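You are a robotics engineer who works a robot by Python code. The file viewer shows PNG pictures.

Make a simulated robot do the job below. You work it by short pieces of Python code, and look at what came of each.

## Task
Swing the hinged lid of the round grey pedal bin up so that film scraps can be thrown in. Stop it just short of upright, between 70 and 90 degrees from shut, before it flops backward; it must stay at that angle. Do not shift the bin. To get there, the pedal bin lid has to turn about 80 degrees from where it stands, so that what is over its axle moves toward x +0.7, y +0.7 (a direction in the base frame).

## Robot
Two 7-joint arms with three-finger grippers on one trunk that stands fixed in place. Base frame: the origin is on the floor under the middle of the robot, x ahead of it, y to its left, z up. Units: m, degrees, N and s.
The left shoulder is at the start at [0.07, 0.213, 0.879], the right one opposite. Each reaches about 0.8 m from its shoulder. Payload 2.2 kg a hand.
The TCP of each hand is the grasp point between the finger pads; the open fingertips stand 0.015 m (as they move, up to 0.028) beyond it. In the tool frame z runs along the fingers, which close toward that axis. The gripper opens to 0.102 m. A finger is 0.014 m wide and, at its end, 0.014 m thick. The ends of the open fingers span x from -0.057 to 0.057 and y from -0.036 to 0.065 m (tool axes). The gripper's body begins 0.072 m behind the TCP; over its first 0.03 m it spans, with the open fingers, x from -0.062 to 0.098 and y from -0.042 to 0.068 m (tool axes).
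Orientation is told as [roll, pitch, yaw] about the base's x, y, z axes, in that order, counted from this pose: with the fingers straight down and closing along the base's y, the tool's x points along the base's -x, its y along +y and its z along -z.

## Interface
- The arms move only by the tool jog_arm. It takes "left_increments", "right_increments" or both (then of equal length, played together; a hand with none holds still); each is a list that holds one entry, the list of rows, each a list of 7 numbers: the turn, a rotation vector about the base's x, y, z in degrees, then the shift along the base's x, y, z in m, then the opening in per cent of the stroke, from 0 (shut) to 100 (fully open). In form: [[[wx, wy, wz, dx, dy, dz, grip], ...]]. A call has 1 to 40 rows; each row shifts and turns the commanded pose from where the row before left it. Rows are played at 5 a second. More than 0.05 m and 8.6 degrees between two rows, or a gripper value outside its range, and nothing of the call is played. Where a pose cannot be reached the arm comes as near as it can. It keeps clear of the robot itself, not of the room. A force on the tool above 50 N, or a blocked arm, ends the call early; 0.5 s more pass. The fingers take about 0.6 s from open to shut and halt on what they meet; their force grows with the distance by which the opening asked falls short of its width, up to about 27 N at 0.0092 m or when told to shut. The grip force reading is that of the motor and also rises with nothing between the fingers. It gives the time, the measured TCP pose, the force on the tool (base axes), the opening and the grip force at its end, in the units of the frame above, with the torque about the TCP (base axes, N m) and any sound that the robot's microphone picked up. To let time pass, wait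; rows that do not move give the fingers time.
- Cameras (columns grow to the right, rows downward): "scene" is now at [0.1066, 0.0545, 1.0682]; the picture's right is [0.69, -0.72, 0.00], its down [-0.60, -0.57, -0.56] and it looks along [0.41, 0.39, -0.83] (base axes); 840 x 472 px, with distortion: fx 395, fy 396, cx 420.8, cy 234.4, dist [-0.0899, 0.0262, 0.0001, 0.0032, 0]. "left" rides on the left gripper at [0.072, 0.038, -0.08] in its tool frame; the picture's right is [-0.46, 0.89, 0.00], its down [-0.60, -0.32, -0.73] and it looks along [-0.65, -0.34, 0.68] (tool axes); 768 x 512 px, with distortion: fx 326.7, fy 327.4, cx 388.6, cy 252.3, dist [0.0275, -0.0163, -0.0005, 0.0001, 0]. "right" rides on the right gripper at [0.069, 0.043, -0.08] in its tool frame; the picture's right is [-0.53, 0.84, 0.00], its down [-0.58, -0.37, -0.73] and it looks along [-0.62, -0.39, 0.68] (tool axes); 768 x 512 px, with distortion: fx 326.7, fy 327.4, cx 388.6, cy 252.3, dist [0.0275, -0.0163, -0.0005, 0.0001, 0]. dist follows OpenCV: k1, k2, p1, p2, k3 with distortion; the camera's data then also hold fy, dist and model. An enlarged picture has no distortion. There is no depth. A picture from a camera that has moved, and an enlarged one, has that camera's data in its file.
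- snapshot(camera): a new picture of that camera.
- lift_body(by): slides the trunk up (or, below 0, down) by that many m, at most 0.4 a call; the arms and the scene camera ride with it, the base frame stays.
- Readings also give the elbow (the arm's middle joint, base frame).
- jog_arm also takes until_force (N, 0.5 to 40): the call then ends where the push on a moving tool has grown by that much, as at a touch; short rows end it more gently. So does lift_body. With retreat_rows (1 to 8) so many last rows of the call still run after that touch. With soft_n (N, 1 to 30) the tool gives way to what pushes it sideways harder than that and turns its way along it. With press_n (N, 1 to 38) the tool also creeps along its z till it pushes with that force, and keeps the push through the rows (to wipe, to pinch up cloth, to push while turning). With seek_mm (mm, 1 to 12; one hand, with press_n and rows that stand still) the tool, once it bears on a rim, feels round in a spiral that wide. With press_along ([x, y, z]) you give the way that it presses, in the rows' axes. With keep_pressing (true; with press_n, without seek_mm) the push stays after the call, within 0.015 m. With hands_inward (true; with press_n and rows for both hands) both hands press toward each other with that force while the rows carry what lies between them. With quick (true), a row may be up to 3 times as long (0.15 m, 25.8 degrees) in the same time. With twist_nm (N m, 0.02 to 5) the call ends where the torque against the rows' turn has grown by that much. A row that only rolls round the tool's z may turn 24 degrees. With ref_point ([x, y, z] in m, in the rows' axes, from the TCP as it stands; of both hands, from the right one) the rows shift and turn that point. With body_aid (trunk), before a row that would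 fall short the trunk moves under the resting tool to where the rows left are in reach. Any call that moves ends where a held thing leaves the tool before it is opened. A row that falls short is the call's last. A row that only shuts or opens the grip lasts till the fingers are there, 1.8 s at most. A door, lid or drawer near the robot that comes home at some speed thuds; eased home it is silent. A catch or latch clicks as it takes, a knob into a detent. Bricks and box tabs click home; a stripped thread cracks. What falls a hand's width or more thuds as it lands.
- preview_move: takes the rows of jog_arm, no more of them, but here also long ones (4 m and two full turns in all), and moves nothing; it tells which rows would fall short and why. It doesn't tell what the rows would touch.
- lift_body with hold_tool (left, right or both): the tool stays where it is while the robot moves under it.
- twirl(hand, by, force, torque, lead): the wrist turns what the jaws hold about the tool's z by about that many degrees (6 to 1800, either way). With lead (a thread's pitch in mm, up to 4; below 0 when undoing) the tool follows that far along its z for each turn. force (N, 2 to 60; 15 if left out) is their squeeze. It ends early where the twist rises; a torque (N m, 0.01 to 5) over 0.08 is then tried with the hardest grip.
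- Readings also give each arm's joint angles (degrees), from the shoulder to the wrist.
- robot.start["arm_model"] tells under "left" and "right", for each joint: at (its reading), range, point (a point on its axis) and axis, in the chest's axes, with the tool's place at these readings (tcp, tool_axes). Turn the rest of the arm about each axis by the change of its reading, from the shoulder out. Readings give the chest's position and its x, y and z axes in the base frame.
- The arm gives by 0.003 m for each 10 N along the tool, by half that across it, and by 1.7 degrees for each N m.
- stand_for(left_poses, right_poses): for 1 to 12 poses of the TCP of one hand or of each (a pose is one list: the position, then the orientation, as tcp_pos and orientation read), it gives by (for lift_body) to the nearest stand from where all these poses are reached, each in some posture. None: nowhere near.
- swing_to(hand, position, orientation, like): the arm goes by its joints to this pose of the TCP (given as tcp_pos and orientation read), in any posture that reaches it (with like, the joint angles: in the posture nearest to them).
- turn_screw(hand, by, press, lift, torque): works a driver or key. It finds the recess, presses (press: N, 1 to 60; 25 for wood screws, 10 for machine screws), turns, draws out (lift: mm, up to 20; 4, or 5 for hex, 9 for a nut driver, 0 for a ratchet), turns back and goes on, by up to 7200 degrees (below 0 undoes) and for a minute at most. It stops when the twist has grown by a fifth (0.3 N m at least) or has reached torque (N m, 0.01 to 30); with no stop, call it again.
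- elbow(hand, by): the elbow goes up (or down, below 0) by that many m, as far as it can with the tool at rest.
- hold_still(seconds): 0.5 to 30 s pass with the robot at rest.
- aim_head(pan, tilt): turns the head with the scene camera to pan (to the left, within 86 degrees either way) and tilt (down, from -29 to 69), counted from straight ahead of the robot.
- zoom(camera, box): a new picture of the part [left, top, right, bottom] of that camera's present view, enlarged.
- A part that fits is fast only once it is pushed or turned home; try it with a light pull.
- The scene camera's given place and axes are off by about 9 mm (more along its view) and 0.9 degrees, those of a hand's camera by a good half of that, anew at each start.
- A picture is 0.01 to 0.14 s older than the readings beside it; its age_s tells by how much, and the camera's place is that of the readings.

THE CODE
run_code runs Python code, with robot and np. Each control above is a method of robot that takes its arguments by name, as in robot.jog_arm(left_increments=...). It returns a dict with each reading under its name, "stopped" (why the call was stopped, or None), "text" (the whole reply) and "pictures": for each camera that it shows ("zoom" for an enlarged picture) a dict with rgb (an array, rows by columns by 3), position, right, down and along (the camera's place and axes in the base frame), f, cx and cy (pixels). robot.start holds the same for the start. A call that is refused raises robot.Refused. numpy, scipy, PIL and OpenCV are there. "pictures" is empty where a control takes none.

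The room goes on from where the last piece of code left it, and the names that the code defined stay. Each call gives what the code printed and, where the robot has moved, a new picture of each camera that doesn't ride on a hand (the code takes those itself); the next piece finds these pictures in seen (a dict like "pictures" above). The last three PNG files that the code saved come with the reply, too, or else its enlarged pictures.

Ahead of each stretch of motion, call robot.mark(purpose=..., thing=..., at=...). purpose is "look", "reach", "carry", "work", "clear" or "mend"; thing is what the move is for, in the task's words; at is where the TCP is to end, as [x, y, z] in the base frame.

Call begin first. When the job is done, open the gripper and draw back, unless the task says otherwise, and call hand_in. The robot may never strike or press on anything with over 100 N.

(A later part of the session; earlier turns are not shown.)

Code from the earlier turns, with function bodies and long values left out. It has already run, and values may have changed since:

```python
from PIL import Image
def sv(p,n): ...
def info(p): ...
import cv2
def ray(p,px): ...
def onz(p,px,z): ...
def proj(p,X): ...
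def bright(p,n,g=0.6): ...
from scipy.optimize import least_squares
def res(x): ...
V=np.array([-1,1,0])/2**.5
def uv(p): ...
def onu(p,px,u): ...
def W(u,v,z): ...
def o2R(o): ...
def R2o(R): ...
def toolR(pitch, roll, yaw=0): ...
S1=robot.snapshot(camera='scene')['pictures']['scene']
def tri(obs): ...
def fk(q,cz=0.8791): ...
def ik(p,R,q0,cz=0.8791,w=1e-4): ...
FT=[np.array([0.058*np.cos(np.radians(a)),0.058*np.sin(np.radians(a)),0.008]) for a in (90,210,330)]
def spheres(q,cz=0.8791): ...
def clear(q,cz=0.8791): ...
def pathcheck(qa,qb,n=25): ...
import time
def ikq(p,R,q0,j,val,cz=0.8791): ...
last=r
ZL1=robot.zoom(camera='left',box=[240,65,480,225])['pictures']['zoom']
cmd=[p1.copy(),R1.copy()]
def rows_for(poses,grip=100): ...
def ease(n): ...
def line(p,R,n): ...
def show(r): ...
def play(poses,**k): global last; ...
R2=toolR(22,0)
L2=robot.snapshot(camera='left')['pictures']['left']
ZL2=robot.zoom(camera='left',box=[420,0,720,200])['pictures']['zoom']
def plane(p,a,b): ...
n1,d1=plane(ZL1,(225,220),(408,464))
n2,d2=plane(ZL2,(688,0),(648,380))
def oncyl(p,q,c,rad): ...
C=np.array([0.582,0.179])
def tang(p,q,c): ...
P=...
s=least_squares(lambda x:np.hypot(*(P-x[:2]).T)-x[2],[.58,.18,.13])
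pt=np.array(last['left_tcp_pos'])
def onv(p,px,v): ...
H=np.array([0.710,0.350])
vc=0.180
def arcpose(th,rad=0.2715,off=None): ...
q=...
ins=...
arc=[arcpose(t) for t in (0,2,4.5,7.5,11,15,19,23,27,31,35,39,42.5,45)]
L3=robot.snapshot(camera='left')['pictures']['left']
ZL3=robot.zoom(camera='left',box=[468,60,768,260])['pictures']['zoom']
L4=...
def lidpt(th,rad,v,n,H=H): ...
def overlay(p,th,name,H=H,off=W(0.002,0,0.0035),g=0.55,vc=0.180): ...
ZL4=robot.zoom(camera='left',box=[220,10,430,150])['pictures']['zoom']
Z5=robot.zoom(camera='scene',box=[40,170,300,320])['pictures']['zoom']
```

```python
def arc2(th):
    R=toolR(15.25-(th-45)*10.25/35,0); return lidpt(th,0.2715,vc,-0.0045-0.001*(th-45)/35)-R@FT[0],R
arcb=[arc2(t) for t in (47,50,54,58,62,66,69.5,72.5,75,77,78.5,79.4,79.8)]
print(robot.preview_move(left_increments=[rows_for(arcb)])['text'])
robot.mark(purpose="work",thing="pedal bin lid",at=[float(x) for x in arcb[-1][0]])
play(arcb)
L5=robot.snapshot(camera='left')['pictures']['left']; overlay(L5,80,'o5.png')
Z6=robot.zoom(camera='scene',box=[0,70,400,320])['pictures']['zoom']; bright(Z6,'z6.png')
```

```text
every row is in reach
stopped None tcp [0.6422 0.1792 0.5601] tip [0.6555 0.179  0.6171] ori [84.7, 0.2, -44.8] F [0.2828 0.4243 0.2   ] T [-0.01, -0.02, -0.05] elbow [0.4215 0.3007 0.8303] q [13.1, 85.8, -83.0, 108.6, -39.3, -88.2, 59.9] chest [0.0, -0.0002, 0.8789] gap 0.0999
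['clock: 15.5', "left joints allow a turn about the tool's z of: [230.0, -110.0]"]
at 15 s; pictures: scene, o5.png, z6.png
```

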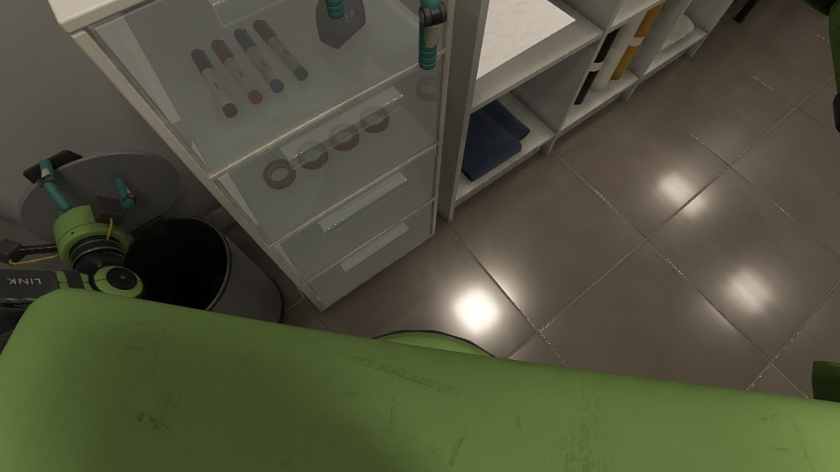

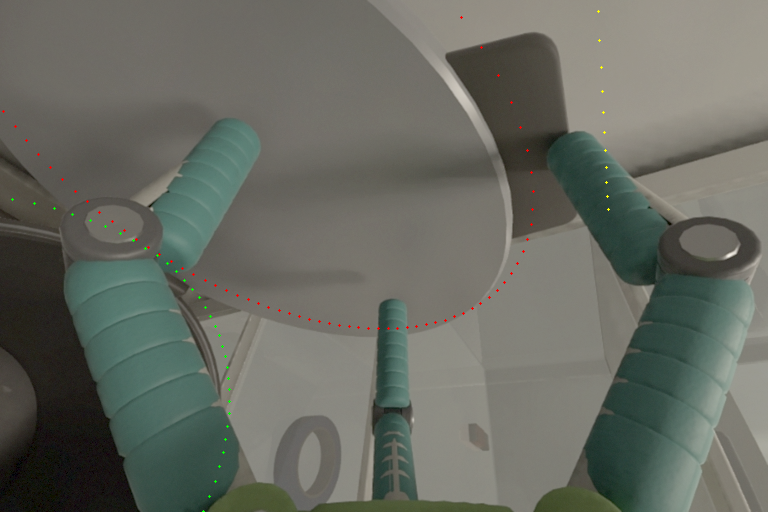

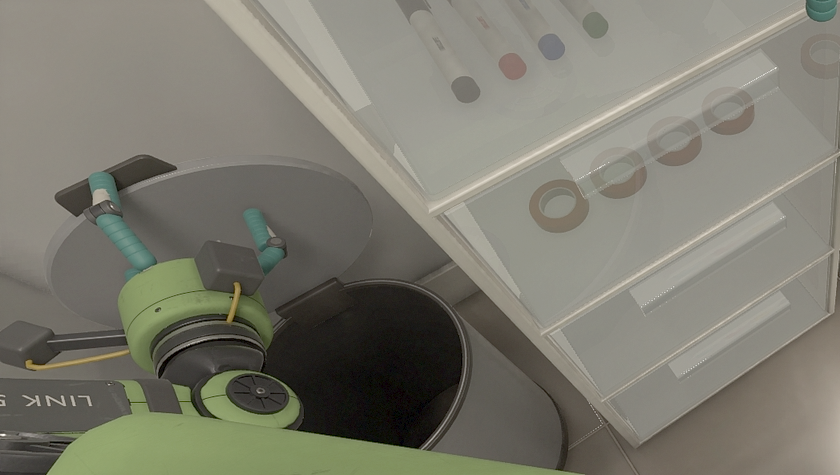

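```python
def fitlid(obs,x0=(0.69,0.18,0.48,80),rad=0.1275):
    def f(x):
        t=np.radians(x[3]);c=W(*x[:3]);n=W(np.sin(t),0,np.cos(t));out=[]
        for p,Q in obs:
            for q in Q:
                o,r=ray(p,q);X=o+r*((c-o)@n)/(r@n);out.append(np.linalg.norm(X-c)-rad)
        return out
    s=least_squares(f,x0,x_scale=[.01,.01,.01,3]);return s.x,np.abs(s.fun).max()
o5=(L5,[(368,0),(410,38),(450,88),(483,140),(501,190),(506,235),(496,280),(470,311),(430,331),(370,337),(320,332),(260,316),(210,296)])
o6=(Z6,[(130,186),(180,170),(240,164),(300,168),(345,183),(371,212),(365,247),(340,275),(70,325),(50,290),(58,250),(85,215)])
print(fitlid([o5]),fitlid([o6]),fitlid([o5,o6]))
for a,b in (((447,55),(79,215)),((512,240),(176,169)),((550,36),(55,196)),((576,218),(143,155))):
    X,e=tri([(L5,a),(Z6,b)]);print(uv(X),e)
print(uv(onv(L5,(550,36),0.218)),uv(onv(L5,(576,218),0.142)))
o4=(L4,[(275,0),(298,43),(345,119),(380,163),(420,202),(470,238),(510,248),(535,232),(548,190),(538,100),(520,55),(497,0)])
print(fitlid([o4],(0.62,0.18,0.44,45)))
Z7=robot.zoom(camera='scene',box=[0,130,140,210])['pictures']['zoom']; bright(Z7,'z7.png')
ZL5=robot.zoom(camera='left',box=[400,20,730,250])['pictures']['zoom']; bright(ZL5,'zl5.png')
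```

```text
(array([ 0.6814,  0.1782,  0.4724, 80.1363]), np.float64(0.0006246486783614558)) (array([ 0.6897,  0.1834,  0.4618, 81.964 ]), np.float64(0.00563108900807105)) (array([ 0.6812,  0.179 ,  0.4717, 80.1965]), np.float64(0.005807197451185145))
[0.67   0.214  0.5919] [array([-6. , 14.2]), array([-7. , -1.1])]
[0.6656 0.1367 0.5935] [array([-3.2,  4. ]), array([-3.2, -1.5])]
[0.6655 0.2081 0.6177] [array([-7.6, 14.6]), array([-6.7, -0.6])]
[0.6635 0.1422 0.6182] [array([-3.8,  4.5]), array([-3.6, -1.3])]
[0.6474 0.218  0.617 ] [0.6655 0.142  0.62  ]
(array([ 0.6223,  0.1782,  0.4406, 46.8416]), np.float64(0.004305080327531394))
at 15 s; pictures: z7.png, zl5.png
```

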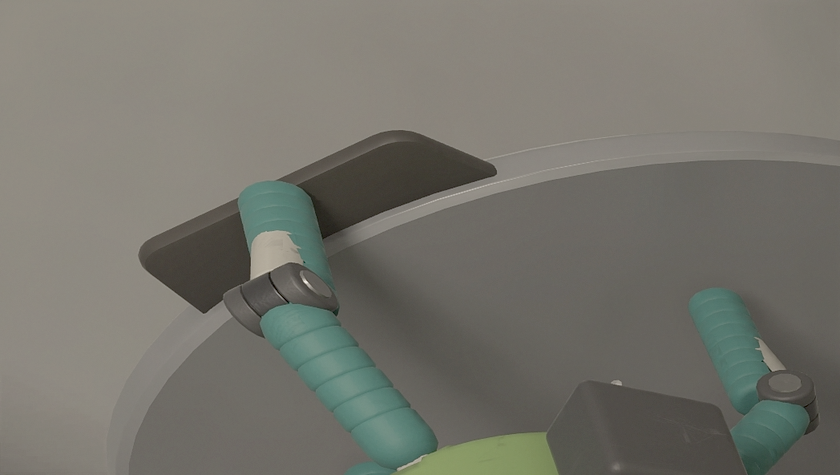

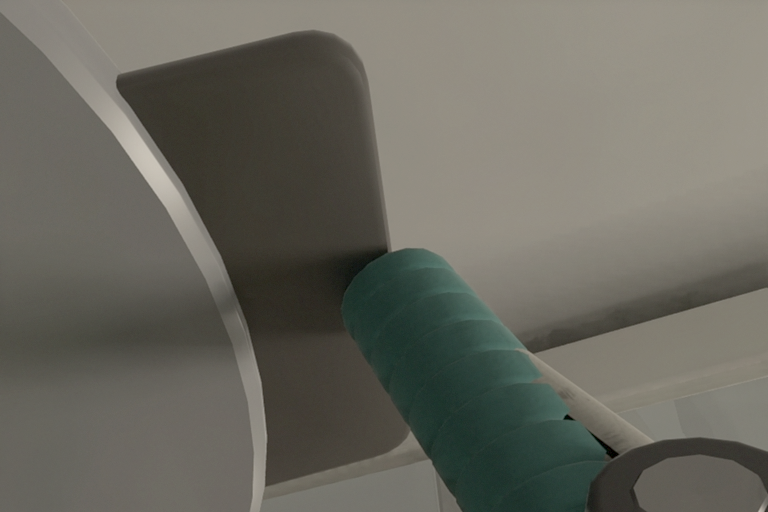

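```python
pe=W(0.515,0.18,0.53); Re=toolR(10,0)
robot.mark(purpose="clear",thing="pedal bin lid",at=[float(x) for x in pe])
play(line(cmd[0]+W(-0.025,0,-0.006),cmd[1],4))
Z8=robot.zoom(camera='scene',box=[0,130,140,210])['pictures']['zoom']; bright(Z8,'z8.png')
def shift(a,b):
    g=lambda p:cv2.cvtColor(p['rgb'],cv2.COLOR_RGB2GRAY)
    m=cv2.matchTemplate(g(b),g(a)[115:200,340:520],cv2.TM_CCOEFF_NORMED);_,v,_,l=cv2.minMaxLoc(m);return np.array(l)-[340,115],v
d,v=shift(Z7,Z8);print(d,v)
if np.abs(d).max()<6 and v>0.85:
    ps=line(pe,Re,6); t=robot.preview_move(left_increments=[rows_for(ps)])['text']; print(t)
    if 'every row' in t: play(ps)
    time.sleep(2)
    Z9=robot.zoom(camera='scene',box=[0,130,140,210])['pictures']['zoom']; print(shift(Z7,Z9))
    L6=robot.snapshot(camera='left')['pictures']['left']; bright(L6,'l6.png')
    Z10=robot.zoom(camera='scene',box=[0,120,360,330])['pictures']['zoom']; bright(Z10,'z10.png')
```

```text
stopped None tcp [0.6191 0.1801 0.5535] tip [0.6325 0.18   0.6105] ori [84.6, 0.1, -44.8] F [ 0.2828 -0.1414  0.3   ] T [0.01, 0.0, 0.02] elbow [0.419  0.3014 0.8265] q [11.2, 84.8, -84.3, 111.0, -40.6, -92.6, 60.0] chest [0.0, -0.0002, 0.8789] gap 0.0999
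['clock: 16.7', "left joints allow a turn about the tool's z of: [230.0, -110.0]"]
[0 0] 0.9965844750404358
every row is in reach
stopped None tcp [0.5143 0.1802 0.5296] tip [0.5325 0.1802 0.5853] ori [79.8, 0.0, -44.8] F [0.7778 0.6364 0.6   ] T [-0.04, 0.0, -0.04] elbow [0.4105 0.3009 0.7956] q [7.8, 79.3, -94.9, 120.6, -45.1, -108.0, 59.2] chest [0.0, -0.0002, 0.8791] gap 0.0999
['clock: 18.3', "left joints allow a turn about the tool's z of: [230.0, -110.0]"]
(array([0, 0]), 0.9977819323539734)
at 18 s; pictures: scene, z8.png, l6.png, z10.png
```

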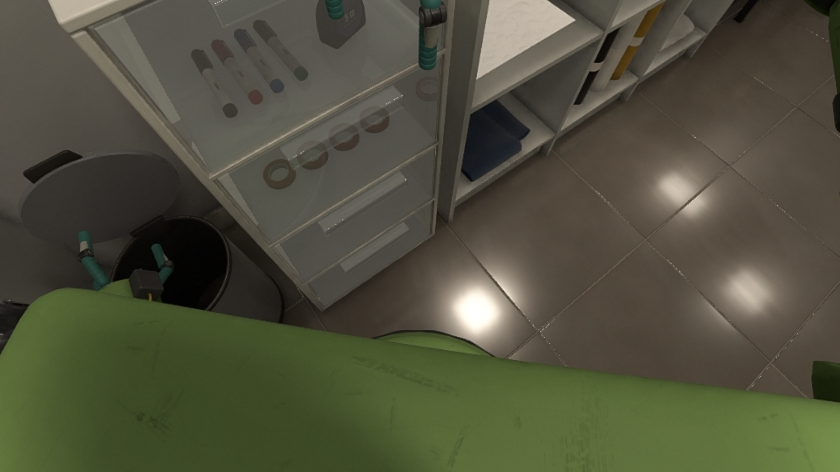

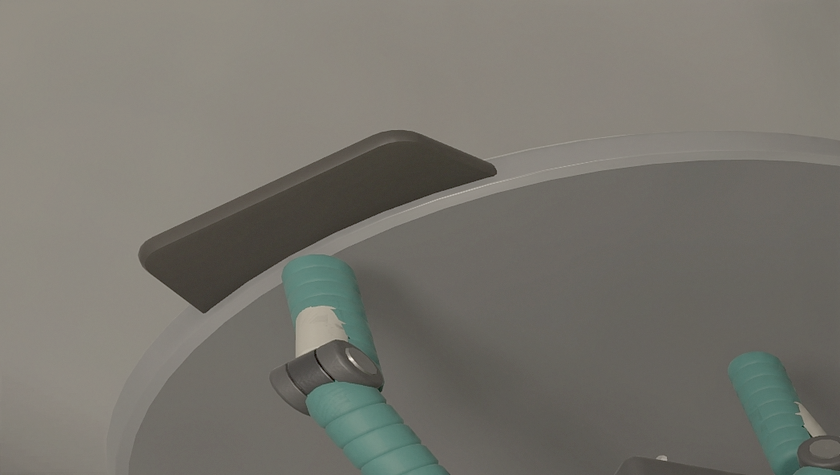

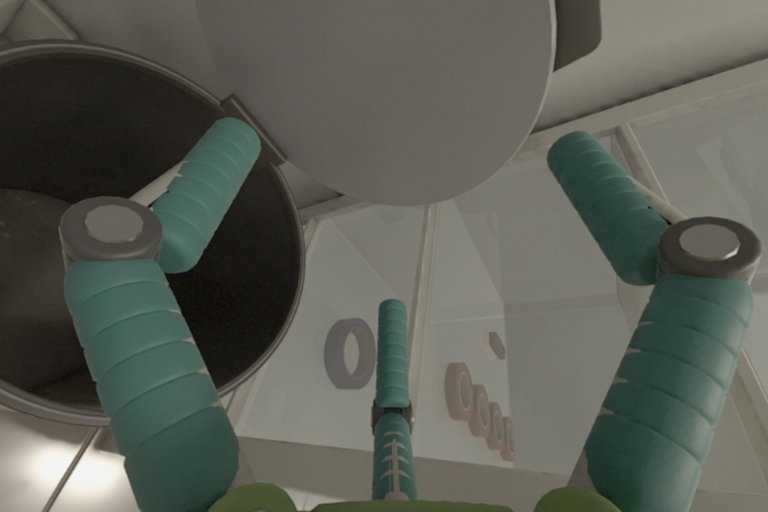

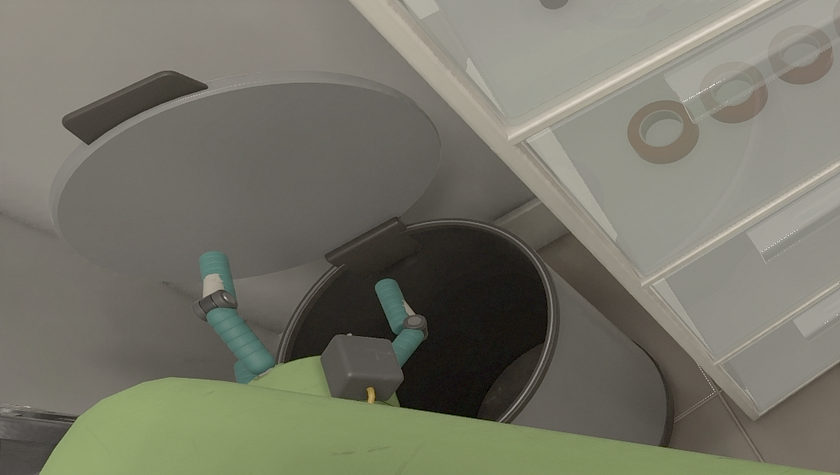

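```python
o7=(L6,[(196,0),(203,35),(217,70),(235,96),(288,160),(320,183),(360,200),(410,205),(450,197),(490,176),(520,143),(540,100),(550,50),(549,0)])
o8=(Z10,[(58,205),(80,165),(130,125),(200,98),(300,82),(380,92),(425,118),(438,155),(420,195),(320,258),(250,277),(160,281),(100,268),(68,240)])
print(fitlid([o7]),fitlid([o8]),fitlid([o5,o7]))
S2=robot.snapshot(camera='scene')['pictures']['scene']
g=lambda p:cv2.cvtColor(p['rgb'],cv2.COLOR_RGB2GRAY)
m=cv2.matchTemplate(g(S2)[245:325,230:300],g(S1)[255:315,240:290],cv2.TM_CCOEFF_NORMED);print('bin shift px',np.array(cv2.minMaxLoc(m)[3])-10,cv2.minMaxLoc(m)[1])
time.sleep(2)
r=robot.zoom(camera='scene',box=[0,130,140,210]);print(shift(Z7,r['pictures']['zoom']))
Z11=robot.zoom(camera='scene',box=[50,216,330,376])['pictures']['zoom']; bright(Z11,'z11.png')
```

```text
(array([ 0.6896,  0.1773,  0.4734, 81.3822]), np.float64(0.003152323509400451)) (array([ 0.7059,  0.1872,  0.4465, 81.8038]), np.float64(0.001172680936146031)) (array([ 0.6811,  0.1801,  0.4738, 79.7303]), np.float64(0.007584717416427439))
bin shift px [0 0] 0.9957191348075867
(array([0, 0]), 0.9977766871452332)
at 18 s; pictures: z11.png
```

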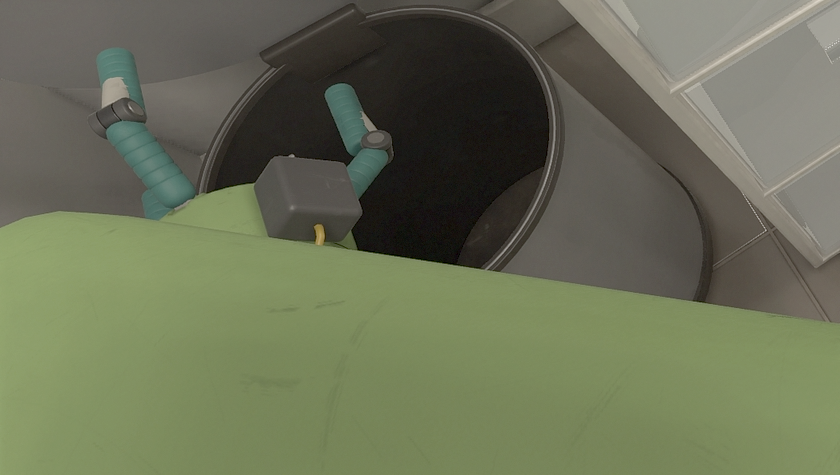

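Request:
hand_in()

```text
Handed in.
```

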